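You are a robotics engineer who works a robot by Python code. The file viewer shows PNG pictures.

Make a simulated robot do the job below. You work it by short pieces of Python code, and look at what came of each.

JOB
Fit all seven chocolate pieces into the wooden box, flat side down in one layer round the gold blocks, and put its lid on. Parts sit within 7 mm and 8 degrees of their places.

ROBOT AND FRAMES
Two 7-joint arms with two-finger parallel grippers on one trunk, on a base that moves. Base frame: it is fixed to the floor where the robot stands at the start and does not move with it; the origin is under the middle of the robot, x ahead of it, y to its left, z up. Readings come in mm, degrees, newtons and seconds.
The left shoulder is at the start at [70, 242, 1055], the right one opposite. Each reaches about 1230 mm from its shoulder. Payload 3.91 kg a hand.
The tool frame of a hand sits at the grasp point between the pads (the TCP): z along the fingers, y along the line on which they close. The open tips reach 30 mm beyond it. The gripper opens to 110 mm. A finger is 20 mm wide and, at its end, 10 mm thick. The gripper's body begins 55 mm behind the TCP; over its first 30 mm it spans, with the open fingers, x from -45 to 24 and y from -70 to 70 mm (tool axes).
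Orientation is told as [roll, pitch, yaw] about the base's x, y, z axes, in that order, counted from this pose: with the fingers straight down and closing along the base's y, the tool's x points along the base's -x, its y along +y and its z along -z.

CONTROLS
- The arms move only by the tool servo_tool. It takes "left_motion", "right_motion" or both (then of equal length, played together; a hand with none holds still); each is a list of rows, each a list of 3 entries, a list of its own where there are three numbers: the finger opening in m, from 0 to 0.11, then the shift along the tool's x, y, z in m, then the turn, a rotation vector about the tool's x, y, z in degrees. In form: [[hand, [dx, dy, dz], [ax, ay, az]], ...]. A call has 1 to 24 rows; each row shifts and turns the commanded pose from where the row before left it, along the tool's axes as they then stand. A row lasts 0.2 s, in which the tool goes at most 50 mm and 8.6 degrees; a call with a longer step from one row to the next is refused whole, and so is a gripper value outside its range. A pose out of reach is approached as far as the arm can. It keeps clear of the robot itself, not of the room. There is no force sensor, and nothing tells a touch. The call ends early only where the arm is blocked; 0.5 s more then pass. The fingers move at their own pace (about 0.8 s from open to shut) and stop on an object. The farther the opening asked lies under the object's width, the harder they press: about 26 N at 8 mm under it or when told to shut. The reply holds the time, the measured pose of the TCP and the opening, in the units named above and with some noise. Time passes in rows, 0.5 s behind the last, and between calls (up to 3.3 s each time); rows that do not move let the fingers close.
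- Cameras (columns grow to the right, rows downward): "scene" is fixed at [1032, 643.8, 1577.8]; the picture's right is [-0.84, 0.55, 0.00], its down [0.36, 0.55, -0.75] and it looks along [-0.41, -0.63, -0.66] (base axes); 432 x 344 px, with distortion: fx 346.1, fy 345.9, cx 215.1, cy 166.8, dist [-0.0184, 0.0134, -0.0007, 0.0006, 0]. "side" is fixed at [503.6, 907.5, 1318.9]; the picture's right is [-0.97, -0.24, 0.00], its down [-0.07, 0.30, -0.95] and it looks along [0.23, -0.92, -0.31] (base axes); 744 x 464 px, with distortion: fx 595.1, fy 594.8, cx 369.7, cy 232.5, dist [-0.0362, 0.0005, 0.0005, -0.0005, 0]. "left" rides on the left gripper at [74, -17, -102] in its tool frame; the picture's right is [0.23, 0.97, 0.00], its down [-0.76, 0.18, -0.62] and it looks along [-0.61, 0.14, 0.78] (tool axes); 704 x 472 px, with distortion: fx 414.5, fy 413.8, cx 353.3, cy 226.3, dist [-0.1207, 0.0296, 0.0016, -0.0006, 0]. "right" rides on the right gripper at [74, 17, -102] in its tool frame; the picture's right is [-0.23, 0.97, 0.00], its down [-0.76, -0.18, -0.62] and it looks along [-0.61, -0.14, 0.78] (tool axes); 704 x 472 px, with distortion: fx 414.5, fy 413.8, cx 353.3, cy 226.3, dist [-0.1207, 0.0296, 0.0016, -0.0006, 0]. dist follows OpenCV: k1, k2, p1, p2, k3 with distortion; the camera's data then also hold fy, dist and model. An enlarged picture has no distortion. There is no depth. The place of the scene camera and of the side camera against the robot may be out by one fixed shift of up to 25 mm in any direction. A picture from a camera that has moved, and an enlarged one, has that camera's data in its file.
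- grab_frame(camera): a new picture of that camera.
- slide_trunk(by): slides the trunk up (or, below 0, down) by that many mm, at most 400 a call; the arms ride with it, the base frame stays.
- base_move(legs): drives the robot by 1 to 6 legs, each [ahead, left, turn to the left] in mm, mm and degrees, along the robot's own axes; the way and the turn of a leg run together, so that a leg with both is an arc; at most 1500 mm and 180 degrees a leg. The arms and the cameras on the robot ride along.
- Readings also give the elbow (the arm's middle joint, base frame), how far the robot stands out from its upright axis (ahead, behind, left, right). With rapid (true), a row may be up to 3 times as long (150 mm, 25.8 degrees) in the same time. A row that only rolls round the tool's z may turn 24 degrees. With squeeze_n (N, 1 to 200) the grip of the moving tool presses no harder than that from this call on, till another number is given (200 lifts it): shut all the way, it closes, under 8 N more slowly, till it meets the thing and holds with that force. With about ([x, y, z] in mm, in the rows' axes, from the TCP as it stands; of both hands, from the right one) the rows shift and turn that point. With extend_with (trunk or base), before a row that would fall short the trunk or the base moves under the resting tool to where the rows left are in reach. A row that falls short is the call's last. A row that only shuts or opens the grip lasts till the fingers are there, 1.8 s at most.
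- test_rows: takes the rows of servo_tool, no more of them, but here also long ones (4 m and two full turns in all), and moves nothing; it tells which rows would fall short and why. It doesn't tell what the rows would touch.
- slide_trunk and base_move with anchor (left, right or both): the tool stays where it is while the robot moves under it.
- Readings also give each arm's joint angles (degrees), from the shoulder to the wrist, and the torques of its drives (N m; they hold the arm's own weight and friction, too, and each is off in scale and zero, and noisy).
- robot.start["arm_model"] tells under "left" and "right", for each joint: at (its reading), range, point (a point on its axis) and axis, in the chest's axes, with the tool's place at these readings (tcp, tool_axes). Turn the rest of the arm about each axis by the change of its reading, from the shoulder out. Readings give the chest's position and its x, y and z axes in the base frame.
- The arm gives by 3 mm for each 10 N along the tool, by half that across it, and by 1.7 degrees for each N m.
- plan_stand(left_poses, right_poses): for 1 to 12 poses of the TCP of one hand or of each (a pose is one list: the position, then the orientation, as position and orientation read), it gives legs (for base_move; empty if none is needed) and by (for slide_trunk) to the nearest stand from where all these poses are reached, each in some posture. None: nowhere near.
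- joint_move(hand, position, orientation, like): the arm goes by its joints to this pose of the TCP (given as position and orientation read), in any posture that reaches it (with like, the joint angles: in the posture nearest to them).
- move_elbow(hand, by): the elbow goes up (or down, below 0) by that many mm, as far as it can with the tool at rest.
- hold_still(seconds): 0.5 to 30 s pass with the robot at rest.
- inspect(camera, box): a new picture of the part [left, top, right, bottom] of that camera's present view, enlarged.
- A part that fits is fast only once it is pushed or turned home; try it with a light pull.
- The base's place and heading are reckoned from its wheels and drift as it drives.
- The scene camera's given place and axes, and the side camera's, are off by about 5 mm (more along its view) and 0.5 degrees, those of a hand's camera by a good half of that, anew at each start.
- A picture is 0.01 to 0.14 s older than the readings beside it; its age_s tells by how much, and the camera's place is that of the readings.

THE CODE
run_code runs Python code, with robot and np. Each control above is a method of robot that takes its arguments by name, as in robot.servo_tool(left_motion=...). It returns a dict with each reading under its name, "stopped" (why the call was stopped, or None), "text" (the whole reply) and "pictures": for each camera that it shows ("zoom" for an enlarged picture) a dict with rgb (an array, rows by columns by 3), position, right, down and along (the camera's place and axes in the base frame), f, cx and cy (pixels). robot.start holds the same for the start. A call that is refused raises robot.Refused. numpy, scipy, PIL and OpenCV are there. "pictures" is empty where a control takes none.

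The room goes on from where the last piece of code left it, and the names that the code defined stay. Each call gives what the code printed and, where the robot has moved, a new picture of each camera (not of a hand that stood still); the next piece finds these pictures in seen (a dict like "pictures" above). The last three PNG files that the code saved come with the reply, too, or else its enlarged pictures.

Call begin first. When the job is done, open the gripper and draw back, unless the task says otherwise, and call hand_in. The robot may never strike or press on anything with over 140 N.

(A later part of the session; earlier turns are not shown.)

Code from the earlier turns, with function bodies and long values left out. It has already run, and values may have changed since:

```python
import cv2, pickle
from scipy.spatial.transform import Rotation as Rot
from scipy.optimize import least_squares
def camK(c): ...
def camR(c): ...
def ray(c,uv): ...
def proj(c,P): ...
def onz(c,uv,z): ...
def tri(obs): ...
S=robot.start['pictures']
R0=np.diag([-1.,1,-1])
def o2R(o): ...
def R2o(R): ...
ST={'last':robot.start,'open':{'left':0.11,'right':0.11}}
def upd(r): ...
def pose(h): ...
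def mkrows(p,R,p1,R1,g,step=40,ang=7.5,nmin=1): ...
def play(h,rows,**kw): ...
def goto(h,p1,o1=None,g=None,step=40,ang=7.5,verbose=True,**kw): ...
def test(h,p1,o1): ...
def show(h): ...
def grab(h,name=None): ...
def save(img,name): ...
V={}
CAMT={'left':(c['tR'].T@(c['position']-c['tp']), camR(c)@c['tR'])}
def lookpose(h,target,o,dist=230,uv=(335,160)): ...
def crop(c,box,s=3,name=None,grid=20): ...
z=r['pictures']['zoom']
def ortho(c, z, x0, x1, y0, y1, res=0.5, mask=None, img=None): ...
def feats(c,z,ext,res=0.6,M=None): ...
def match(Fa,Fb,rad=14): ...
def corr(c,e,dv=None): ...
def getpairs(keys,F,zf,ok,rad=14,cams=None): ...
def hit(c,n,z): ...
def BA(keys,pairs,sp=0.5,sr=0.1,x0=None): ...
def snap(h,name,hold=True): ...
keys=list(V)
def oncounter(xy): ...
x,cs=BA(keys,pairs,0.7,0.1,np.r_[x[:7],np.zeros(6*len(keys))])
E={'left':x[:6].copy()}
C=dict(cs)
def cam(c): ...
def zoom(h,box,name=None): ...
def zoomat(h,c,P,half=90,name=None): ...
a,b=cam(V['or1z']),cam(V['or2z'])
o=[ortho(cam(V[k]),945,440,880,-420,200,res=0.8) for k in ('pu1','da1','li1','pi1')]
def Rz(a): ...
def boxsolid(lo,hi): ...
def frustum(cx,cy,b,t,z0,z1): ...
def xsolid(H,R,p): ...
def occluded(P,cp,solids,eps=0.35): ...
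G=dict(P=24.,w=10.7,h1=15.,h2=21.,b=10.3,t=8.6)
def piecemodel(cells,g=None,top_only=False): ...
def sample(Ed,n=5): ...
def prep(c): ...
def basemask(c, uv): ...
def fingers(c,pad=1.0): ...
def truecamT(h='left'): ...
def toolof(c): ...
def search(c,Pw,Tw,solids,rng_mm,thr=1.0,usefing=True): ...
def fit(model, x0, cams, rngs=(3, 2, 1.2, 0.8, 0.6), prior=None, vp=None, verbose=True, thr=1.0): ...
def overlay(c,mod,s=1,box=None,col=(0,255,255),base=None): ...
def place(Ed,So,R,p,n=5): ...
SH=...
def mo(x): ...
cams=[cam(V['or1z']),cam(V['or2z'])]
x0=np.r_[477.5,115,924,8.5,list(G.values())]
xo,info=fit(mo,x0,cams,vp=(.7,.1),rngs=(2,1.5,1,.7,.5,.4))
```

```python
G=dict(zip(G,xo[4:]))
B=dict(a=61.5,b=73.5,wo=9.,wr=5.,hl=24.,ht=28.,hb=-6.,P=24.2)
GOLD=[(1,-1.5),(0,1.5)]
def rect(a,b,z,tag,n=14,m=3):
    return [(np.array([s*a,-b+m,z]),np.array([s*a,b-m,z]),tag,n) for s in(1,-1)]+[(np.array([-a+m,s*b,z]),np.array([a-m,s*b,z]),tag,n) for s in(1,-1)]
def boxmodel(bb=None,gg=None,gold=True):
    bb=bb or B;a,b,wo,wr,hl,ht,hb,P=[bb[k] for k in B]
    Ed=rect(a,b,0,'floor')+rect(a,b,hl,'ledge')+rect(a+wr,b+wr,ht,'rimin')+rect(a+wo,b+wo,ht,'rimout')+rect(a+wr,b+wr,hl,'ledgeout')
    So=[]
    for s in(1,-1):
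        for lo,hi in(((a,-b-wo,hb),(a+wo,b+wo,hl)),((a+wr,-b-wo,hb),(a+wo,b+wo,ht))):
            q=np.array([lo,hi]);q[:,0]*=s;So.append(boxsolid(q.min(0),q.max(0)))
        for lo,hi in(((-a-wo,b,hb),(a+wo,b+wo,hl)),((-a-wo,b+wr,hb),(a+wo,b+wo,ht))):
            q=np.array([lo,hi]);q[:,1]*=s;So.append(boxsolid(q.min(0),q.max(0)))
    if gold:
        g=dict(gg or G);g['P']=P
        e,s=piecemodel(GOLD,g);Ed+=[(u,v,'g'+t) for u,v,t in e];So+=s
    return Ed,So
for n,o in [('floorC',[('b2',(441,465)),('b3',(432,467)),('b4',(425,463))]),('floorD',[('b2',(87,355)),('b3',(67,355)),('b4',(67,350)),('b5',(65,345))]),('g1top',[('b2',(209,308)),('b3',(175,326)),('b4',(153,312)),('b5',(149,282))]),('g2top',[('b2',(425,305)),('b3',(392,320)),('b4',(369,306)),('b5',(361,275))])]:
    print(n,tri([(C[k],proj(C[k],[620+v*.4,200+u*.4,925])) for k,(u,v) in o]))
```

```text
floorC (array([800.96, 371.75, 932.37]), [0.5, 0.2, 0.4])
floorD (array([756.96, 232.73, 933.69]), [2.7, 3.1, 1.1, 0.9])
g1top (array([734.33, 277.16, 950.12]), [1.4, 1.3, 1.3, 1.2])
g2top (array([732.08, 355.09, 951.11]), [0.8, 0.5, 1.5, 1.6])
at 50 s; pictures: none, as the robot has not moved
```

```python
def mb(x):
    bb=dict(zip(B,list(x[4:10])+[-8,x[10]]));g=dict(G);g.update(w=x[11],t=x[12],h1=x[13],h2=x[14])
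    return place(*boxmodel(bb,g),Rz(x[3]),x[:3])
x0=np.r_[720.3,320.9,929.5,-17.9,62,74,8.5,5,22.5,26.5,24.6,11.4,8.7,15,21.3]
z['hand']='left';z['g']=110.1
kz=keys.index('b5'); dvb5=x[7+6*kz:13+6*kz]
bc=[C[k] for k in ['b1','b2','b3','b4','b5','c0']]+[corr(z,E['left'],dvb5)]
for c in bc: c['g']=110.1
xb,info=fit(mb,x0,bc,vp=(.3,.03),rngs=(1.6,1.2,1,.8,.6))
save(np.vstack([np.hstack([overlay(info['cams'][6],mb(xb))[:472],overlay(info['cams'][1],mb(xb),2,(140,20,492,256))]),np.hstack([overlay(info['cams'][2],mb(xb),2,(170,30,522,266)),overlay(info['cams'][3],mb(xb),2,(150,40,502,276))])]),'m.png')
```

```text
fit [720.84 319.76 929.33 -17.69  62.72  75.12   8.98   5.41  22.41  26.06  24.74  11.69   8.76  14.19  20.49] n [320, 336, 341, 305, 342, 236, 345] med [0.14, 0.11, 0.18, 0.1, 0.1, 0.14, 0.09] ('\ndv', array([[ 0.15,  0.05, -0.12,  0.  ,  0.  ,  0.01],
       [-0.01, -0.11,  0.34,  0.02, -0.01,  0.  ],
       [-0.02, -0.03,  0.03, -0.  , -0.  , -0.  ],
       [ 0.08, -0.1 , -0.16,  0.  , -0.  ,  0.01],
       [-0.  ,  0.02, -0.03,  0.01, -0.01, -0.01],
       [-0.1 ,  0.07,  0.15,  0.  ,  0.01,  0.  ],
       [-0.11,  0.09, -0.21,  0.03, -0.01, -0.01]]))
at 50 s; pictures: m.png
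```

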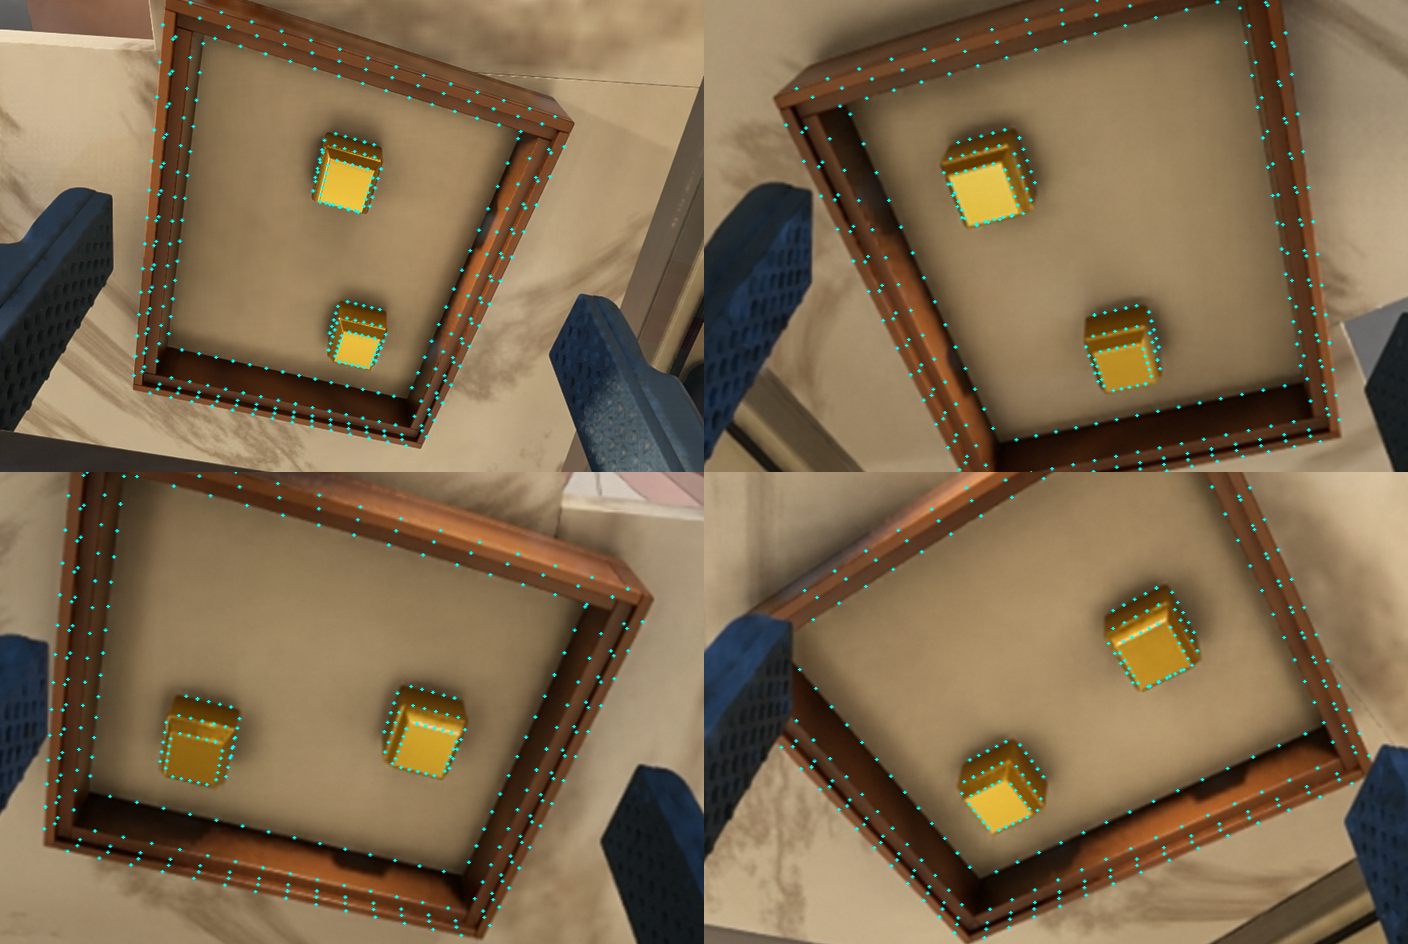

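```python
sc_=24.74/G['P']; G={k:v*sc_ for k,v in G.items()}; print(G)
B=dict(a=62.72,b=75.12,wo=8.98,wr=5.41,hl=23.2,ht=26.85,hb=-7.5,P=24.74)
BOX=np.array([720.84,319.76,928.5,-17.69])
def rotc(cells,k):
    for _ in range(k%4): cells=[(-j,i) for i,j in cells]
    return cells
gold={(3,1),(2,4)};free={(i,j) for i in range(5) for j in range(6)}-gold
sols=[]
def solve(fr,rem,acc):
    if not rem: sols.append(dict(acc));return
    c0=min(fr)
    for n in rem:
        seen_=set()
        for k in range(4):
            cs=rotc(SH[n],k);m=min(cs);o=(c0[0]-m[0],c0[1]-m[1]);pl=frozenset((i+o[0],j+o[1]) for i,j in cs)
            if pl in seen_ or not pl<=fr: continue
            seen_.add(pl);solve(fr-pl,[q for q in rem if q!=n],acc+[(n,(k,o,pl))])
solve(frozenset(free),list(SH),[])
LET=dict(orange='T',purple='S',pink='L',green='O',yellow='I',dark='N',cream='U')
for s in sols:
    g=[['#']*6 for _ in range(5)]
    for n,(k,o,pl) in s.items():
        for i,j in pl:g[i][j]=LET[n]
    print('\n'.join(' '.join(r) for r in g));print({n:v[:2] for n,v in s.items()})
def o2w(u,v): return [440+v*.8,-420+u*.8]
init={'purple':(o2w(458,103)+[924,2],['pu1z','da1','pu1']),'pink':(o2w(1233-775,872-550)+[924,-3],['li1','pi1']),'green':(o2w(334,934-550)+[924,8],['li1','da1']),
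 'yellow':(o2w(874-775,138)+[924,20],['da1']),'dark':(o2w(1008-775,155)+[924,-52],['da1','pu1']),'cream':(o2w(1420-775,990-550)+[921,27],['pi1','li1'])}
PC={'orange':np.r_[xo[:2],921,xo[3]]}
ims=[]
for n,(x0,ks) in init.items():
    Ed,So=piecemodel(SH[n]);m=lambda x:place(Ed,So,Rz(x[3]),x[:3])
    xx,info=fit(m,np.array(x0,float),[cam(V[k]) for k in ks],vp=(.7,.1) ,rngs=(3,2.5,2,1.5,1,.8),prior=lambda x:(x[2:3]-x0[2])/3,verbose=False)
    PC[n]=xx;print(n,xx,info['n'],info['med'])
    c=info['cams'][0] if n!='purple' else info['cams'][1];u=proj(c,xx[:3]+[0,0,10]).astype(int)
    ims.append(overlay(c,m(xx),3,(u[0]-75,u[1]-75,u[0]+75,u[1]+75)))
save(np.vstack([np.hstack(ims[:3]),np.hstack(ims[3:])]),'m.png')
```

```text
{'P': np.float64(24.739999999999995), 'w': np.float64(11.58167926223624), 'h1': np.float64(15.219888482410743), 'h2': np.float64(21.69081879840085), 'b': np.float64(10.795231855627827), 't': np.float64(8.76751037490703)}
O O U U S S
O O U S S I
L L U U # I
L # N N T I
N N N T T T
{'green': (0, (0, 0)), 'cream': (0, (1, 2)), 'purple': (1, (1, 4)), 'yellow': (0, (2, 5)), 'pink': (3, (2, 0)), 'dark': (1, (4, 2)), 'orange': (2, (4, 4))}
purple [523.39 -53.69 923.81  -1.05] [117, 148, 144] [0.25, 0.63, 0.4]
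pink [698.99 -55.17 925.8   -5.01] [120, 137] [0.21, 0.29]
green [ 744.98 -152.13  924.98    5.02] [169, 48] [0.27, 0.21]
yellow [ 551.35 -342.08  925.25   20.5 ] [140] [0.24]
dark [ 565.58 -233.47  925.18  -52.94] [223, 23] [0.18, 0.05]
cream [793.29  95.19 922.34  28.1 ] [160, 166] [0.21, 0.3]
at 50 s; pictures: m.png
```

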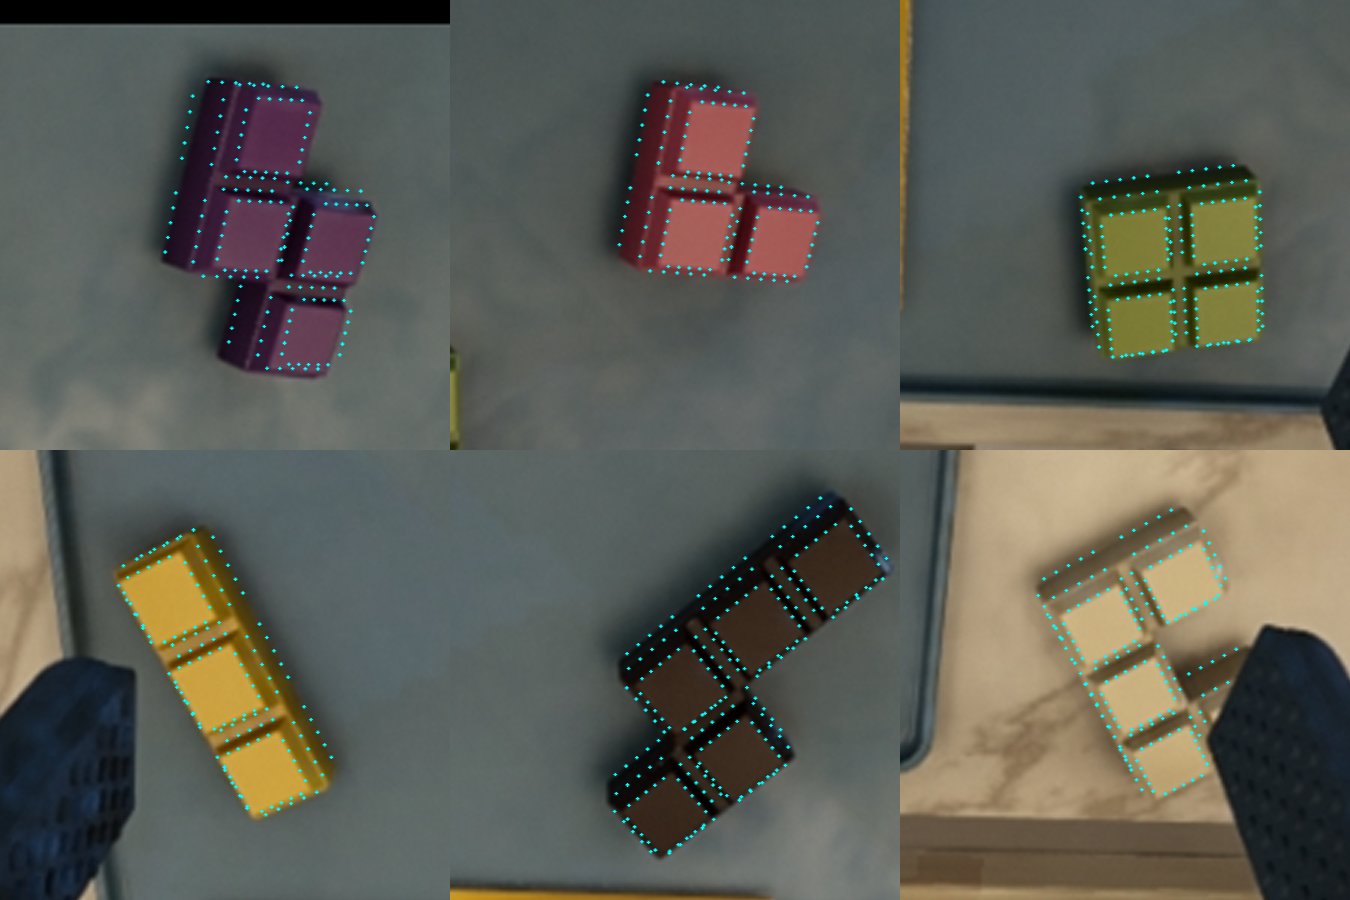

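```python
SOL=sols[0]
def wmodel(n,x,nn=5):
    return place(*piecemodel(SH[n]),Rz(x[3]),x[:3],nn)
def merge(ms): return np.vstack([m[0] for m in ms]),np.vstack([m[1] for m in ms]),np.concatenate([m[2] for m in ms]),sum([list(m[3]) for m in ms],[])
def bmodel(x): return place(*boxmodel(),Rz(x[3]),x[:3])
pts={'g1':([734.3,277.2,950.2],(234.3,237),(301.5,331.5)),'g2':([732.1,355.1,950.2],(257,263.5),(279,364)),
'A':(BOX[:3]+Rz(BOX[3])@[-71.7,-84.1,26.85],(270,211),(386.5,333)),'B':(BOX[:3]+Rz(BOX[3])@[-71.7,84.1,26.85],(301,274.5),(305.5,397.5)),
'C':(BOX[:3]+Rz(BOX[3])@[71.7,84.1,26.85],(229,292),(203.5,360)),'D':(BOX[:3]+Rz(BOX[3])@[71.7,-84.1,26.85],(208,223),(295.5,307.5)),
'ye':(PC['yellow'][:3]+[0,0,21.7],(174.5,91),(478,210.5)),'gr':(PC['green'][:3]+Rz(5)@[12.4,12.4,21.7],(144,142),(363,232.5)),'or':(PC['orange'][:3]+[0,0,21.7],(276,155.5),(510,305))}
FIX={}
for k,i in(('scene',1),('side',2)):
    Pw=np.array([v[0] for v in pts.values()]);uv=np.array([v[i] for v in pts.values()])
    s=least_squares(lambda d:np.r_[(proj(corr(S[k],np.zeros(6),d),Pw)-uv).ravel(),d[:3]/15,d[3:]/.5],np.zeros(6),loss='soft_l1');print(k,s.x,s.fun[:-6]);FIX[k]=s.x
def fixed(k,box=None):
    c=dict(robot.inspect(camera=k,box=[int(b) for b in box])['pictures']['zoom']) if box is not None else dict(robot.grab_frame(camera=k)['pictures'][k])
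    return corr(c,np.zeros(6),FIX[k])
z1=fixed('side',[0,150,340,400]);z2=fixed('scene',[60,90,260,344])
save(z1['rgb'],'m.png');save(z2['rgb'],'m1.png');save(np.hstack([crop(V['pi1'],(352,150,704,440),2),crop(V['b5'],(400,60,704,350),2)]),'m2.png')
```

```text
scene [-18.84 -11.63 -23.55   0.56  -0.19   0.48] [-0.29  0.2   0.38 -0.   -1.34 -0.76 -0.   -0.45  0.98  0.13 -0.38  0.09 -0.16  0.76  0.1  -0.54  0.34  1.1 ]
side [ -8.44   5.33 -11.61   0.13   0.31  -0.4 ] [-0.63  0.47  0.69 -0.56  0.05 -0.71 -0.43  1.35  0.44  0.41 -0.39 -1.34  0.09  0.62  0.41  0.16 -0.04 -0.4 ]
at 50 s; pictures: m.png, m1.png, m2.png
```

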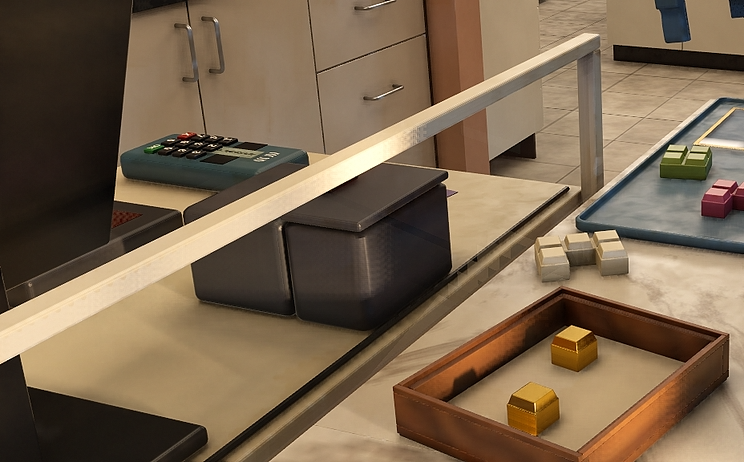

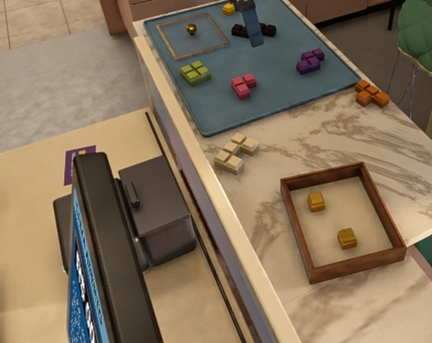

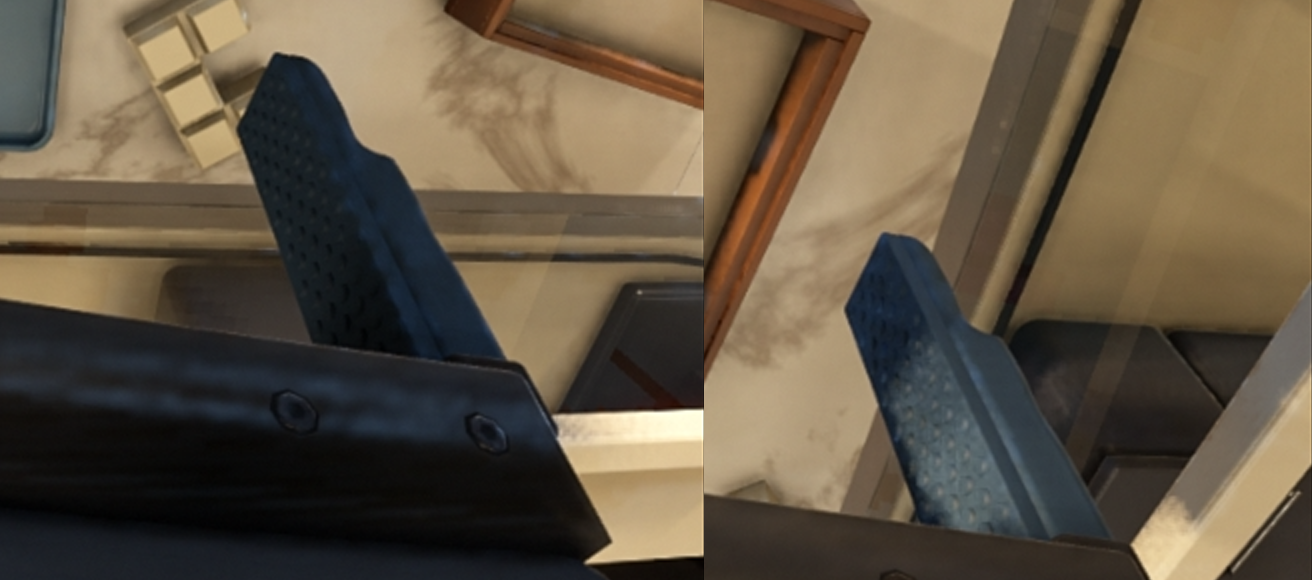

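```python
def plane(c,u,v):
    n=np.cross(ray(c,u),ray(c,v));n/=np.linalg.norm(n);return np.r_[n,n@c['position']]
def lineat(pl,ys):
    pl=np.array(pl)
    return [np.r_[y,np.linalg.lstsq(pl[:,[0,2]],pl[:,3]-pl[:,1]*y,rcond=None)[0]] for y in ys]
print('near top edge y,x,z',lineat([plane(z1,(599,36),(0,333)),plane(z2,(141,37),(303,343))],[-130,100,320]))
print('near bottom edge',lineat([plane(z1,(599,48),(0,364)),plane(C['b5'],(618,330),(704,202))],[-130,100,320]))
print('base',onz(cam(V['pi1']),[(360,239),(450,242),(690,247)],921), onz(C['b5'],[(473,310),(555,60)],921))
```

```text
near top edge y,x,z [array([-130.  ,  851.57, 1066.19]), array([ 100.  ,  870.37, 1067.81]), array([ 320.  ,  888.34, 1069.37])]
near bottom edge [array([-130.  ,  857.84, 1050.02]), array([ 100.  ,  871.73, 1053.84]), array([ 320.  ,  885.02, 1057.5 ])]
base [[840.83  22.66 921.  ]
 [849.35 109.39 921.  ]
 [872.47 379.64 921.  ]] [[852.96 130.32 921.  ]
 [872.26 374.24 921.  ]]
at 50 s; pictures: none, as the robot has not moved
```

```python
def setg(h,g,n=1,**kw):
    ST['open'][h]=g
    return upd(robot.servo_tool(**{h+'_motion':[[g,[0,0,0],[0,0,0]]]*n},**kw))
def toolcam(c):
    t,M=truecamT(c['hand']);o=dict(c);o['position']=t;o['right'],o['down'],o['along']=M;return o
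goto('left',[620,130,1080],[0,0,0])
ims=[]
for g in(.11,.05,.025):
    setg('left',g,2);c=snap('left',f'f{int(g*1000)}');tc=toolcam(c);print(c['g'])
    for s in(-1,1):
        u=proj(tc,[0,s*c['g']/2,25]);zz=toolcam(zoom('left',[u[0]-60,u[1]-50,u[0]+60,u[1]+50],f'fz{int(g*1000)}_{s}'))
        im=zz['rgb'].copy();im=(255*(im/255.)**.7).astype(np.uint8)
        for P_ in[(10,s*c['g']/2,30),(-10,s*c['g']/2,30),(10,s*(c['g']/2+10),30),(10,s*c['g']/2,10),(-10,s*c['g']/2,10)]:
            q=proj(zz,P_);cv2.circle(im,(int(q[0]),int(q[1])),3,(255,0,0),-1)
        ims.append(im)
save(np.vstack([np.hstack(ims[i:i+2]) for i in(0,2,4)]),'m.png')
```

```text
left t 51.2 p [622.4, 127.7, 1081.3] o [0.0, -0.3, 0.3] g 110.1 q [124.9, 43.7, -105.2, 118.5, 115.7, -86.7, 71.0] elb [416.7, 591.4, 1283.4]
110.1
50.1
24.8
at 56 s; pictures: scene, left, side, m.png
```

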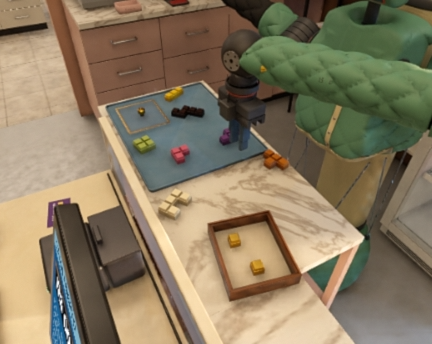

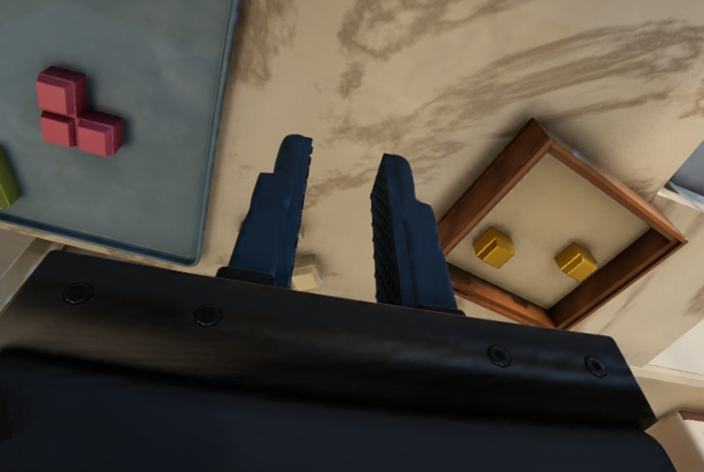

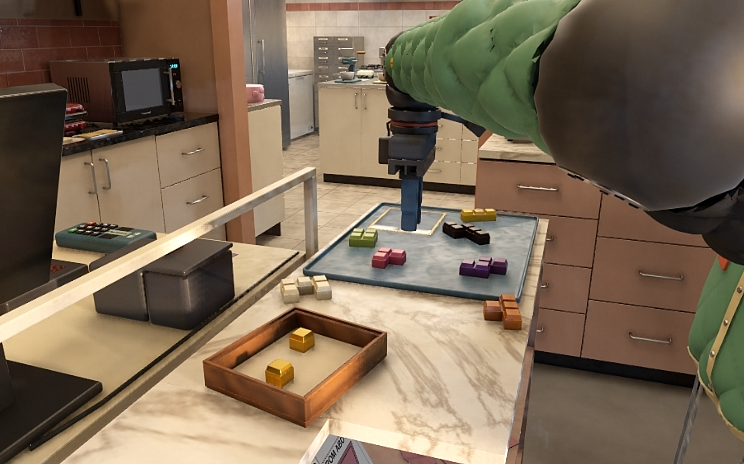

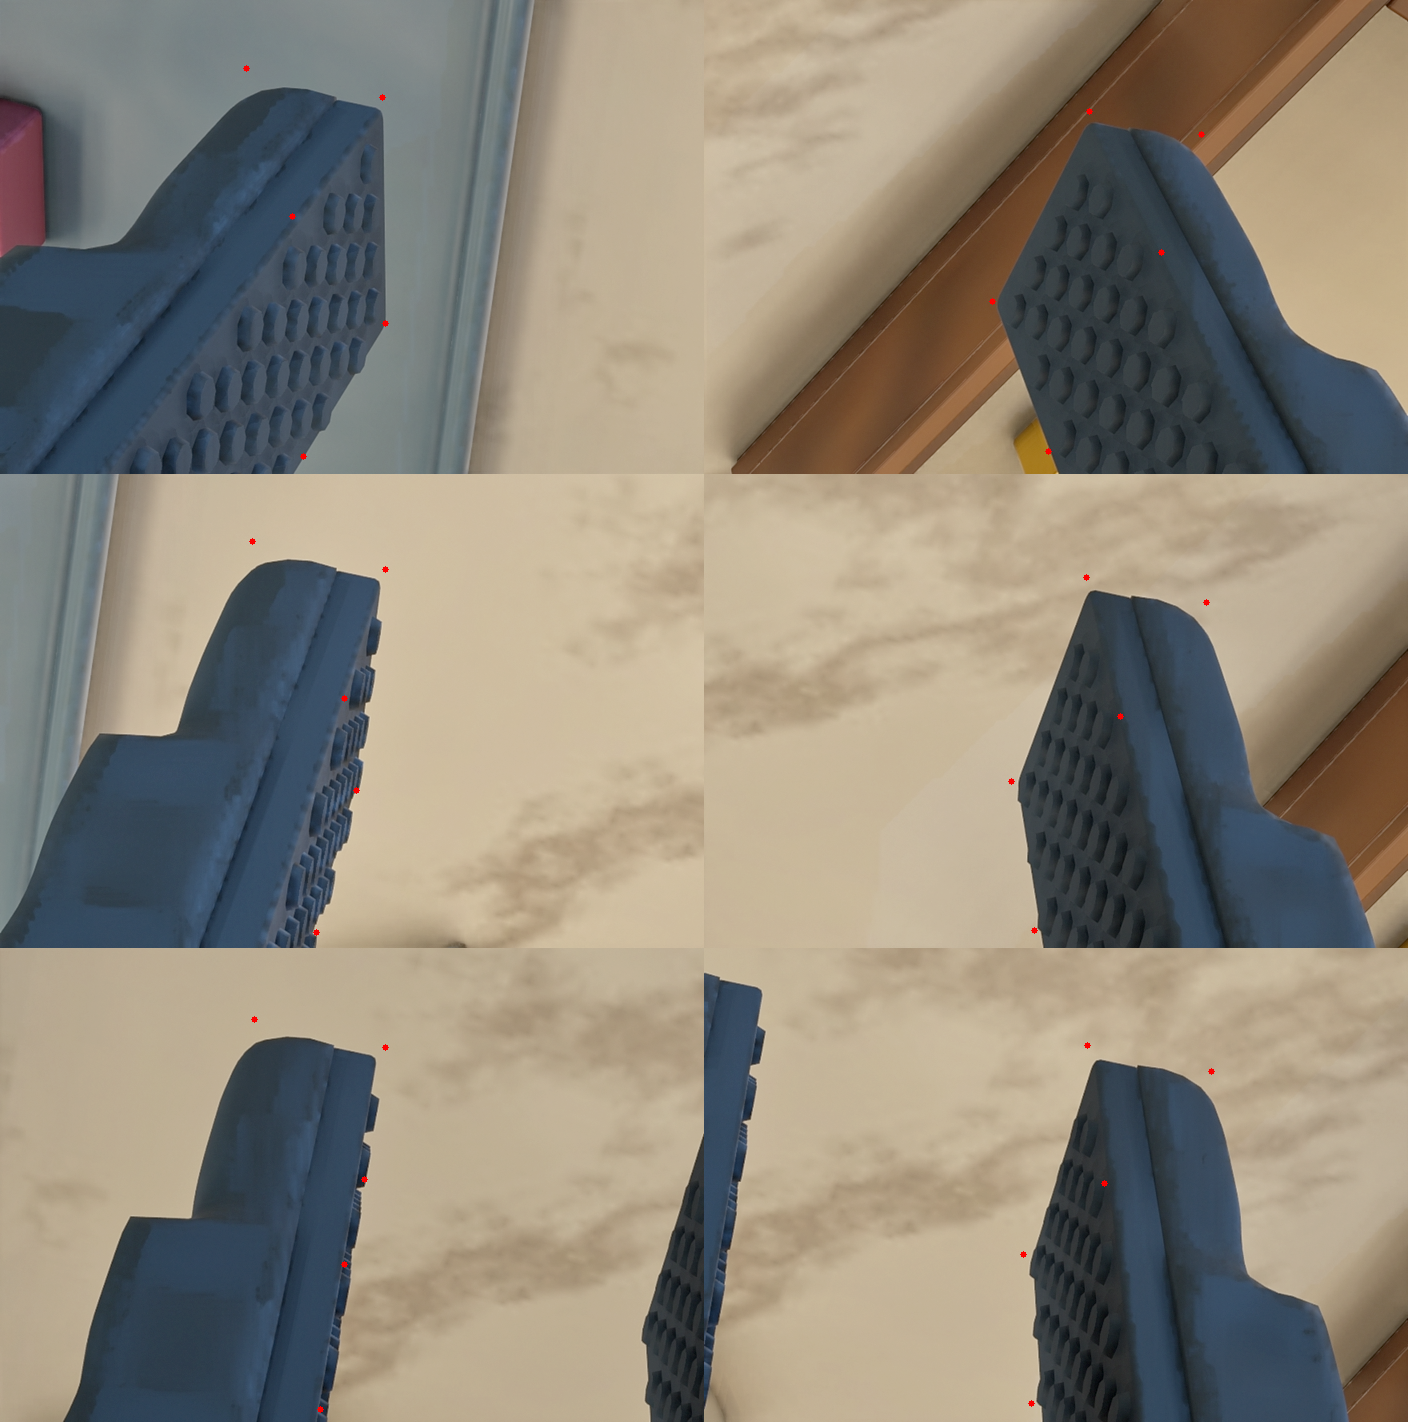

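```python
obs=[('fz110_-1',-1,1,(381.5,108)),('fz110_-1',-1,-1,(386,323)),('fz110_1',1,1,(389,123)),('fz110_1',1,-1,(293,301)),('fz50_-1',-1,1,(380,106)),('fz50_1',1,1,(389,116)),('fz50_1',1,-1,(314,311)),('fz25_-1',-1,1,(376,108)),('fz25_1',1,1,(394,112)),('fz25_1',1,-1,(327,312))]
def rs(p): return np.concatenate([proj(toolcam(V[k]),[p[0]+f*p[3],p[1]+s*(V[k]['g']/2+p[4]),30+p[2]])-u for k,s,f,u in obs])
s=least_squares(rs,[0,0,0,10,.5]);print(s.x,s.fun)
print(truecamT())
```

```text
[-1.29  0.37  1.31  9.7   0.84] [ 0.24  0.87 -1.68  1.54 -2.22 -1.12  0.35  2.89 -0.49 -0.52 -0.52 -0.22  2.02 -0.72  1.38  0.56 -1.71 -1.3   2.81 -1.79]
(array([  77.19,  -14.35, -104.54]), array([[ 0.23,  0.97, -0.  ],
       [-0.76,  0.18, -0.62],
       [-0.61,  0.14,  0.78]]))
at 56 s; pictures: none, as the robot has not moved
```

```python
def onx(c,uv,xx):
    v=ray(c,uv);return c['position']+v*(xx-c['position'][0])/v[0]
print('finger step',onx(toolcam(V['fz25_-1']),(131,269),8.5),onx(toolcam(V['fz25_-1']),(192,271),8.5),onx(toolcam(V['fz25_1']),(615,357),8.5))
TIP=31.0; FOFF=np.array([-0.8,0.3])
def fingers(c,pad=1.2):
    g=c['g']/2;So=[]
    for s in(1,-1):
        for lo,hi in(((-10-pad,g-pad*.5,-10),(10+pad,g+10.5+pad,TIP+pad*.7)),((-11-pad,g-pad*.5,-60),(11+pad,g+17+pad,10))):
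            q=np.array([lo,hi],float);q[:,1]*=s;q[:,:2]+=FOFF
            So.append(boxsolid(q.min(0),q.max(0)))
    R,p=toolof(c)
    return [xsolid(H,R,p) for H in So]
class Ob: pass
def observe(boxes=(),name=None,hold=True):
    c=snap('left',name or 'tmp',hold);o=Ob();o.full=toolcam(c);o.raw=c
    R1,p1=toolof(cam(c));R2,p2=c['tR'],c['tp']
    o.R=Rot.from_matrix([R1,R2]).mean().as_matrix();o.p=(p1+p2)/2
    o.z=[toolcam(zoom('left',b)) for b in boxes]
    return o
def addzoom(o,Pt,m=12):
    u=proj(o.full,Pt);lo=np.clip(u.min(0)-m,0,[703,471]);hi=np.clip(u.max(0)+m,0,[703,340])
    z=toolcam(zoom('left',[lo[0],lo[1],hi[0],hi[1]]));o.z.append(z);return z
def fitpose(loc,R,p,cams,extra=(),sr=(.3,.3,5),sp=(5,5,5),rngs=(2.5,1.8,1.2,.8,.6,.45),thr=1.0,Rp=None,pp=None):
    # loc: local (pts,tan,tag,solids); R,p start pose in the cameras' frame; priors about Rp,pp in the model's own axes
    Pn,T,tag,So=loc
    def RP(x): return R@Rot.from_rotvec(np.radians(x[3:])).as_matrix(),p+R@x[:3]
    cache={}
    def m(x):
        R1,p1=RP(x);return Pn@R1.T+p1,T@R1.T,tag,Lazy(So,R1,p1,extra)
    def pr(x):
        R1,p1=RP(x);Ra=R if Rp is None else Rp;pa=p if pp is None else pp
        return np.r_[Ra.T@(p1-pa)/np.array(sp),Rot.from_matrix(Ra.T@R1).as_rotvec(degrees=True)/np.array(sr)]
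    xx,info=fit(m,np.zeros(6),cams,rngs=rngs,prior=pr,verbose=False,thr=thr)
    R1,p1=RP(xx);info['mod']=m(xx);info['x']=xx
    r=np.concatenate(info['r']);info['txt']=f"n {info['n']} med {info['med']} in.3 {np.mean(np.abs(r)<.3):.2f}"
    return R1,p1,info
class Lazy:
    def __init__(s,So,R,p,extra): s.a=(So,R,p,extra)
    def __iter__(s):
        So,R,p,extra=s.a;return iter([xsolid(H,R,p) for H in So]+list(extra))
def local(n,nn=6): return place(*piecemodel(SH[n]),np.eye(3),np.zeros(3),nn)
def eul(R): return Rot.from_matrix(R).as_euler('xyz',degrees=True)
# grip: centre in the piece's frame (cells), tool heading against the piece's x, width in cells, tip height over the piece's base
GR={'pink':((0,.5),0,2,5),'dark':((1,1),0,1,4),'yellow':((0,0),-90,3,6),'cream':((-1,.5),0,2,4),'purple':((-.5,0),-90,2,10),'orange':((1,0),-180,1,10),'green':((.5,.5),0,2,11)}
GOFF={'pink':(-2,0),'dark':(0,0),'yellow':(0,0),'cream':(2,0),'purple':(0,0),'orange':(0,0),'green':(0,0)}
def gripT(n,up=0):
    (ci,cj),a,wc,h=GR[n];Rt=Rz(a)@R0
    return Rt,np.array([ci*G['P']+GOFF[n][0],cj*G['P']+GOFF[n][1],h+up+TIP])-Rt@np.r_[FOFF,0]
def gwidth(n): return (GR[n][2]-1)*G['P']+2*G['w']
def hover(n,up):
    x=PC[n];Rt,pt=gripT(n,up);return x[:3]+Rz(x[3])@pt,Rz(x[3])@Rt
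def seepiece(n,rngs=(3,2.2,1.5,1,.7,.5),show=True):
    o=observe();x=PC[n];loc=local(n)
    R=o.R.T@Rz(x[3]);p=o.R.T@(x[:3]-o.p)
    z=addzoom(o,loc[0]@R.T+p,18)
    R1,p1,info=fitpose(loc,R,p,[z],sr=(.25,.25,4),sp=(4,4,2),rngs=rngs)
    Rw=o.R@R1;pw=o.p+o.R@p1;print(n,'world',pw,eul(Rw),info['txt'])
    PC[n]=np.r_[pw,eul(Rw)[2]];o.Rp,o.pp=R1,p1
    if show: save(overlay(z,info['mod']),'fit.png')
    return o
def rel(dR,dp,g=None,step=25,ang=6,nmin=1,**kw):
    if g is not None: ST['open']['left']=g
    return play('left',mkrows(np.zeros(3),np.eye(3),np.array(dp,float),dR,ST['open']['left'],step,ang,nmin),**kw)
def togrip(o,n,up):
    Rt,pt=gripT(n,up);return o.Rp@Rt,o.pp+o.Rp@pt
def rv(R): return Rot.from_matrix(R).as_rotvec(degrees=True)
n='pink';p,R=hover(n,45);print(p,R2o(R))
goto('left',p,R,g=(gwidth(n)+14)/1000)
o=seepiece(n);dR,dp=togrip(o,n,45);print(dp,rv(dR))
```

```text
finger step [  8.5  -26.69   2.14] [  8.5  -22.96   3.3 ] [ 8.5  27.46  2.33]
[ 697.25  -42.9  1006.8 ] [ 0.    0.   -5.01]
left t 57.7 p [699.8, -41.4, 1009.2] o [0.0, 0.3, -4.9] g 61.9 q [116.6, 24.3, -105.8, 104.4, 112.4, -80.2, 70.0] elb [527.9, 433.8, 1274.3]
pink world [698.55 -54.74 926.25] [ 0.05 -0.07 -5.25] n [145] med [0.07] in.3 0.92
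[ 3.14 -1.44  1.44] [-0.12 -0.07  0.35]
at 58 s; pictures: scene, left, side, fit.png
```

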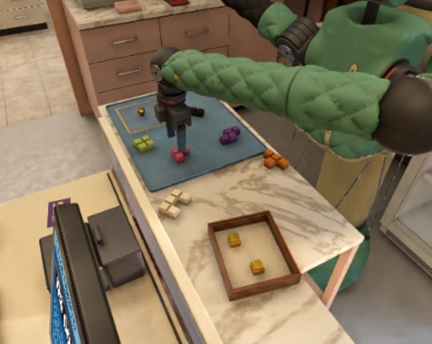

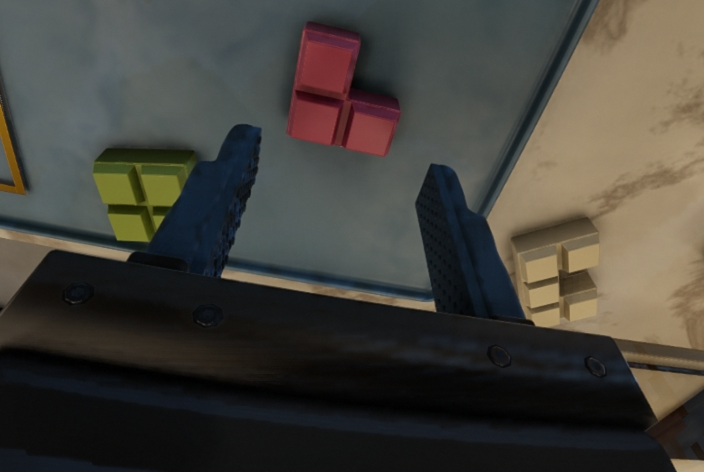

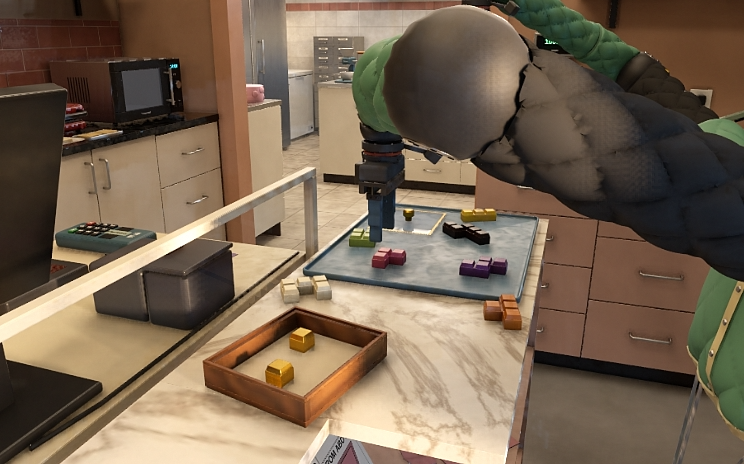

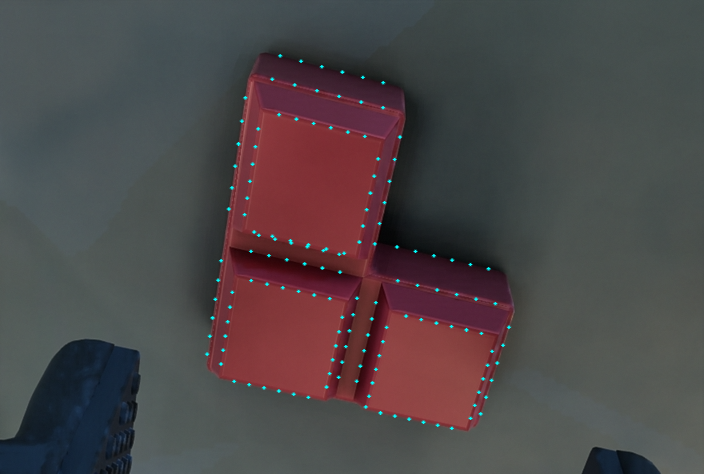

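```python
dR,dp=togrip(o,n,20);rel(dR,dp)
o=seepiece(n);dR,dp=togrip(o,n,20);print('left over',dp,rv(dR))
dR,dp=togrip(o,n,0);rel(dR,dp,step=12)
o=seepiece(n);dR,dp=togrip(o,n,0);print('left over',dp,rv(dR));show('left')
```

```text
pink world [698.25 -55.57 925.39] [-0.13 -0.14 -5.62] n [138] med [0.1] in.3 0.92
left over [-1.83  0.27  0.1 ] [ 0.04 -0.13  0.19]
pink world [698.55 -54.31 925.33] [-0.11 -0.03 -5.84] n [138] med [0.11] in.3 0.91
left over [-0.26 -0.2  -0.33] [ 0.03 -0.04  0.44]
left t 60.7 p [696.1, -41.6, 960.3] o [-0.1, 0.0, -5.4] g 61.9 q [114.2, 24.0, -107.7, 106.1, 109.1, -77.1, 71.2] elb [536.5, 430.0, 1253.0]
at 61 s; pictures: scene, left, side, fit.png
```

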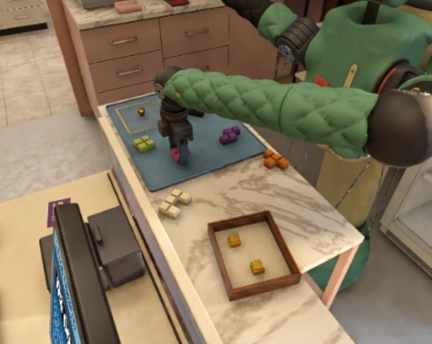

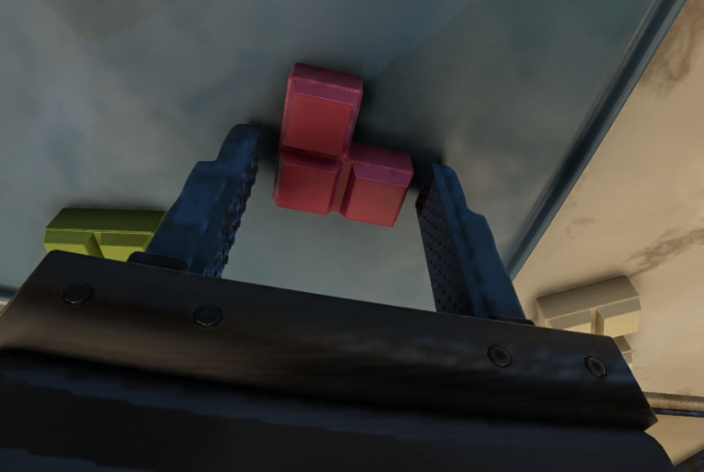

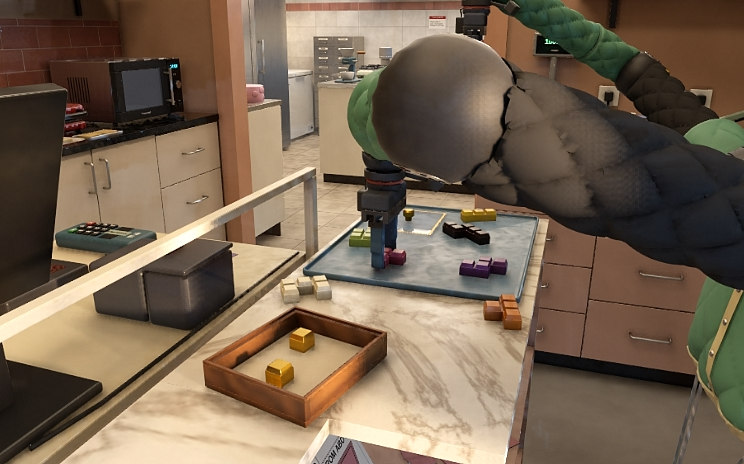

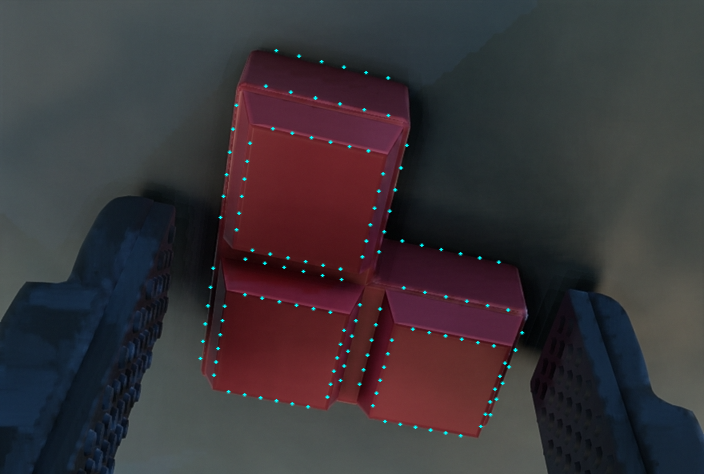

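```python
z=toolcam(zoom('left',[265,55,385,160]))
Rp,pp=o.Rp,o.pp
m=place(*piecemodel(SH[n]),Rp,pp,6)
br=lambda im:(255*(im/255.)**.6).astype(np.uint8)
z2=toolcam(zoom('left',[300,135,420,235]))
save(np.hstack([br(overlay(z,m)),br(overlay(z2,m))]),'m.png')
REF=[(o.z[0],Rp,pp,n),(z,Rp,pp,n),(z2,Rp,pp,n)]
r=setg('left',0,1,squeeze_n=15);setg('left',0,3);show('left')
rel(np.eye(3),[0,0,-12],step=6);rel(np.eye(3),[0,0,-68])
HELD=(o.Rp,o.pp)
def seeheld(o,n,rngs=(2,1.4,1,.7,.5),show=True,extra=()):
    global HELD
    loc=local(n);R,p=HELD
    z=addzoom(o,loc[0]@R.T+p,14)
    R1,p1,info=fitpose(loc,R,p,[z],sr=(1.5,1.5,2),sp=(2,2,2),rngs=rngs,extra=extra)
    Rt,pt=gripT(n);print('held: off nominal',(R1.T@(-p1)-pt),rv(R1.T@Rt.T),'change',info['x'],info['txt'])
    HELD=(R1,p1);o.hz=z;o.hinfo=info
    if show: save(br(overlay(z,info['mod'])),'held.png')
o=observe();seeheld(o,n);show('left')
```

```text
left t 63.1 p [696.4, -41.5, 960.1] o [0.0, -0.1, -5.4] g 47.9 q [114.1, 24.0, -107.6, 106.1, 108.9, -77.1, 71.3] elb [536.5, 430.0, 1253.0]
held: off nominal [-0.26  0.46  0.12] [-0.43  0.7  -0.22] change [ 0.56  0.07 -0.5   0.46 -0.67  0.66] n [132] med [0.1] in.3 0.88
left t 65.6 p [697.8, -43.7, 1036.6] o [0.0, -0.1, -5.4] g 47.9 q [118.3, 24.0, -104.8, 103.6, 114.0, -81.6, 69.1] elb [521.0, 431.5, 1287.9]
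at 66 s; pictures: scene, left, side, m.png, held.png
```

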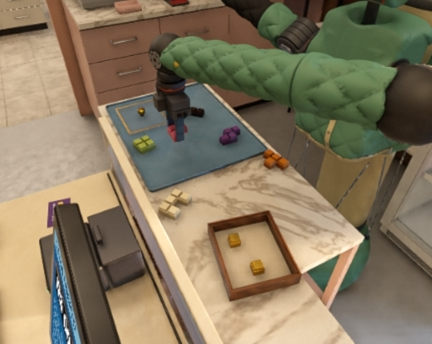

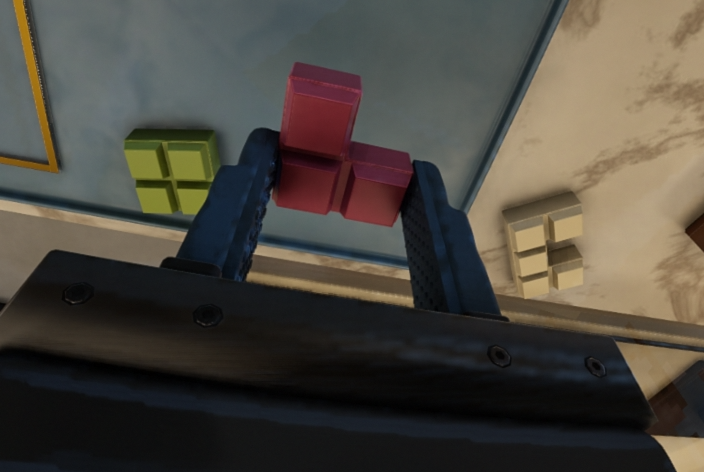

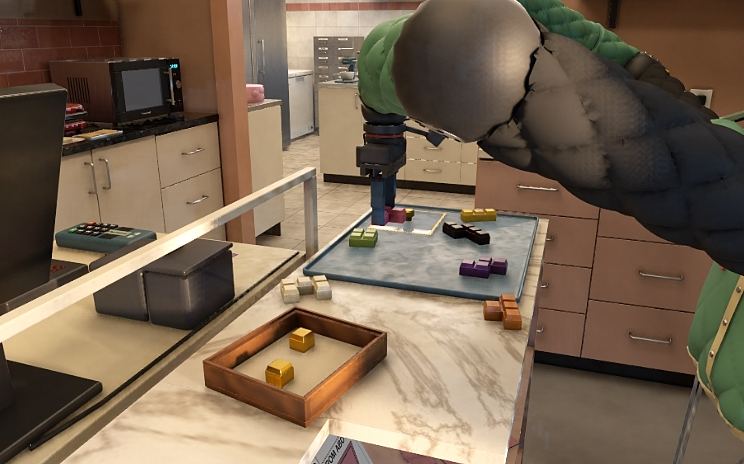

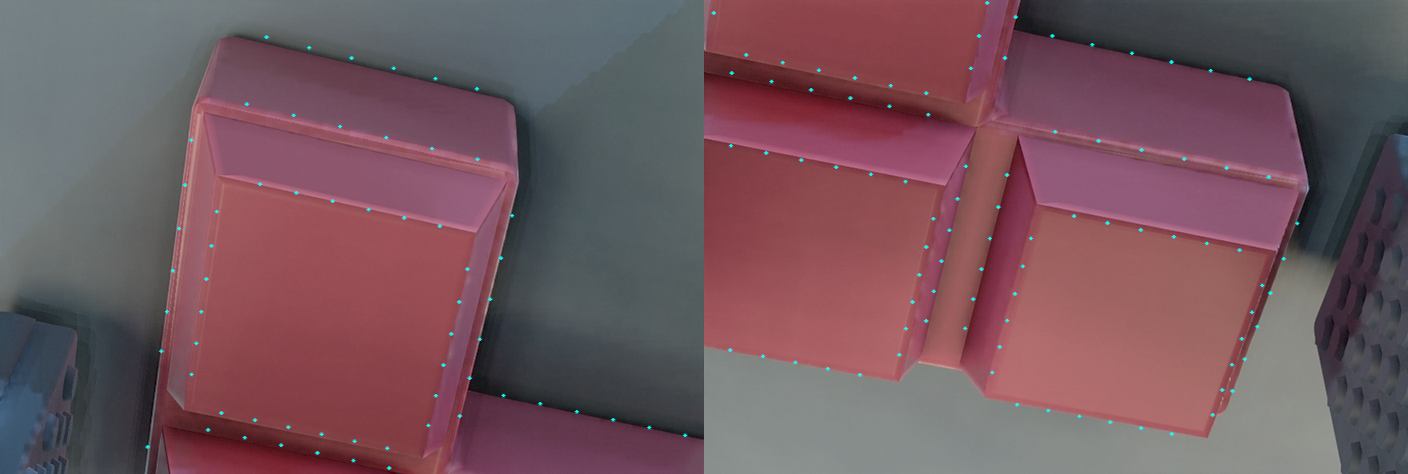

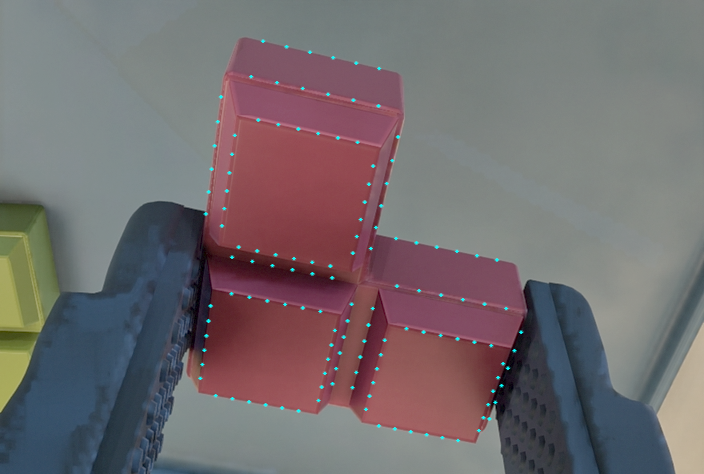

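```python
Rp,pp=REF[0][1:3]
def mg(x):
    g=dict(G);g.update(w=x[6],h1=x[7],h2=x[8],b=x[9],t=x[10])
    return place(*piecemodel(SH['pink'],g),Rp@Rot.from_rotvec(np.radians(x[3:6])).as_matrix(),pp+x[:3],8)
g0=np.array([G[k] for k in('w','h1','h2','b','t')])
for t0 in(8.77,9.1):
    xg,info=fit(mg,np.r_[np.zeros(6),g0[:4],t0],[r[0] for r in REF],rngs=(.6,.5,.4,.3,.25,.25),prior=lambda x:np.r_[x[3:5]/.15,(x[6:]-g0)/.5])
save(np.hstack([br(overlay(REF[1][0],mg(xg))),br(overlay(REF[2][0],mg(xg)))]),'m.png')
```

```text
fit [-0.69  0.15  0.48 -0.05 -0.01  0.55 11.68 15.26 21.07 10.75  9.02] n [183, 79, 116] med [0.04, 0.02, 0.03] 
fit [-0.69  0.15  0.48 -0.05 -0.02  0.55 11.68 15.26 21.07 10.75  9.02] n [183, 79, 116] med [0.04, 0.02, 0.03]
at 66 s; pictures: m.png
```

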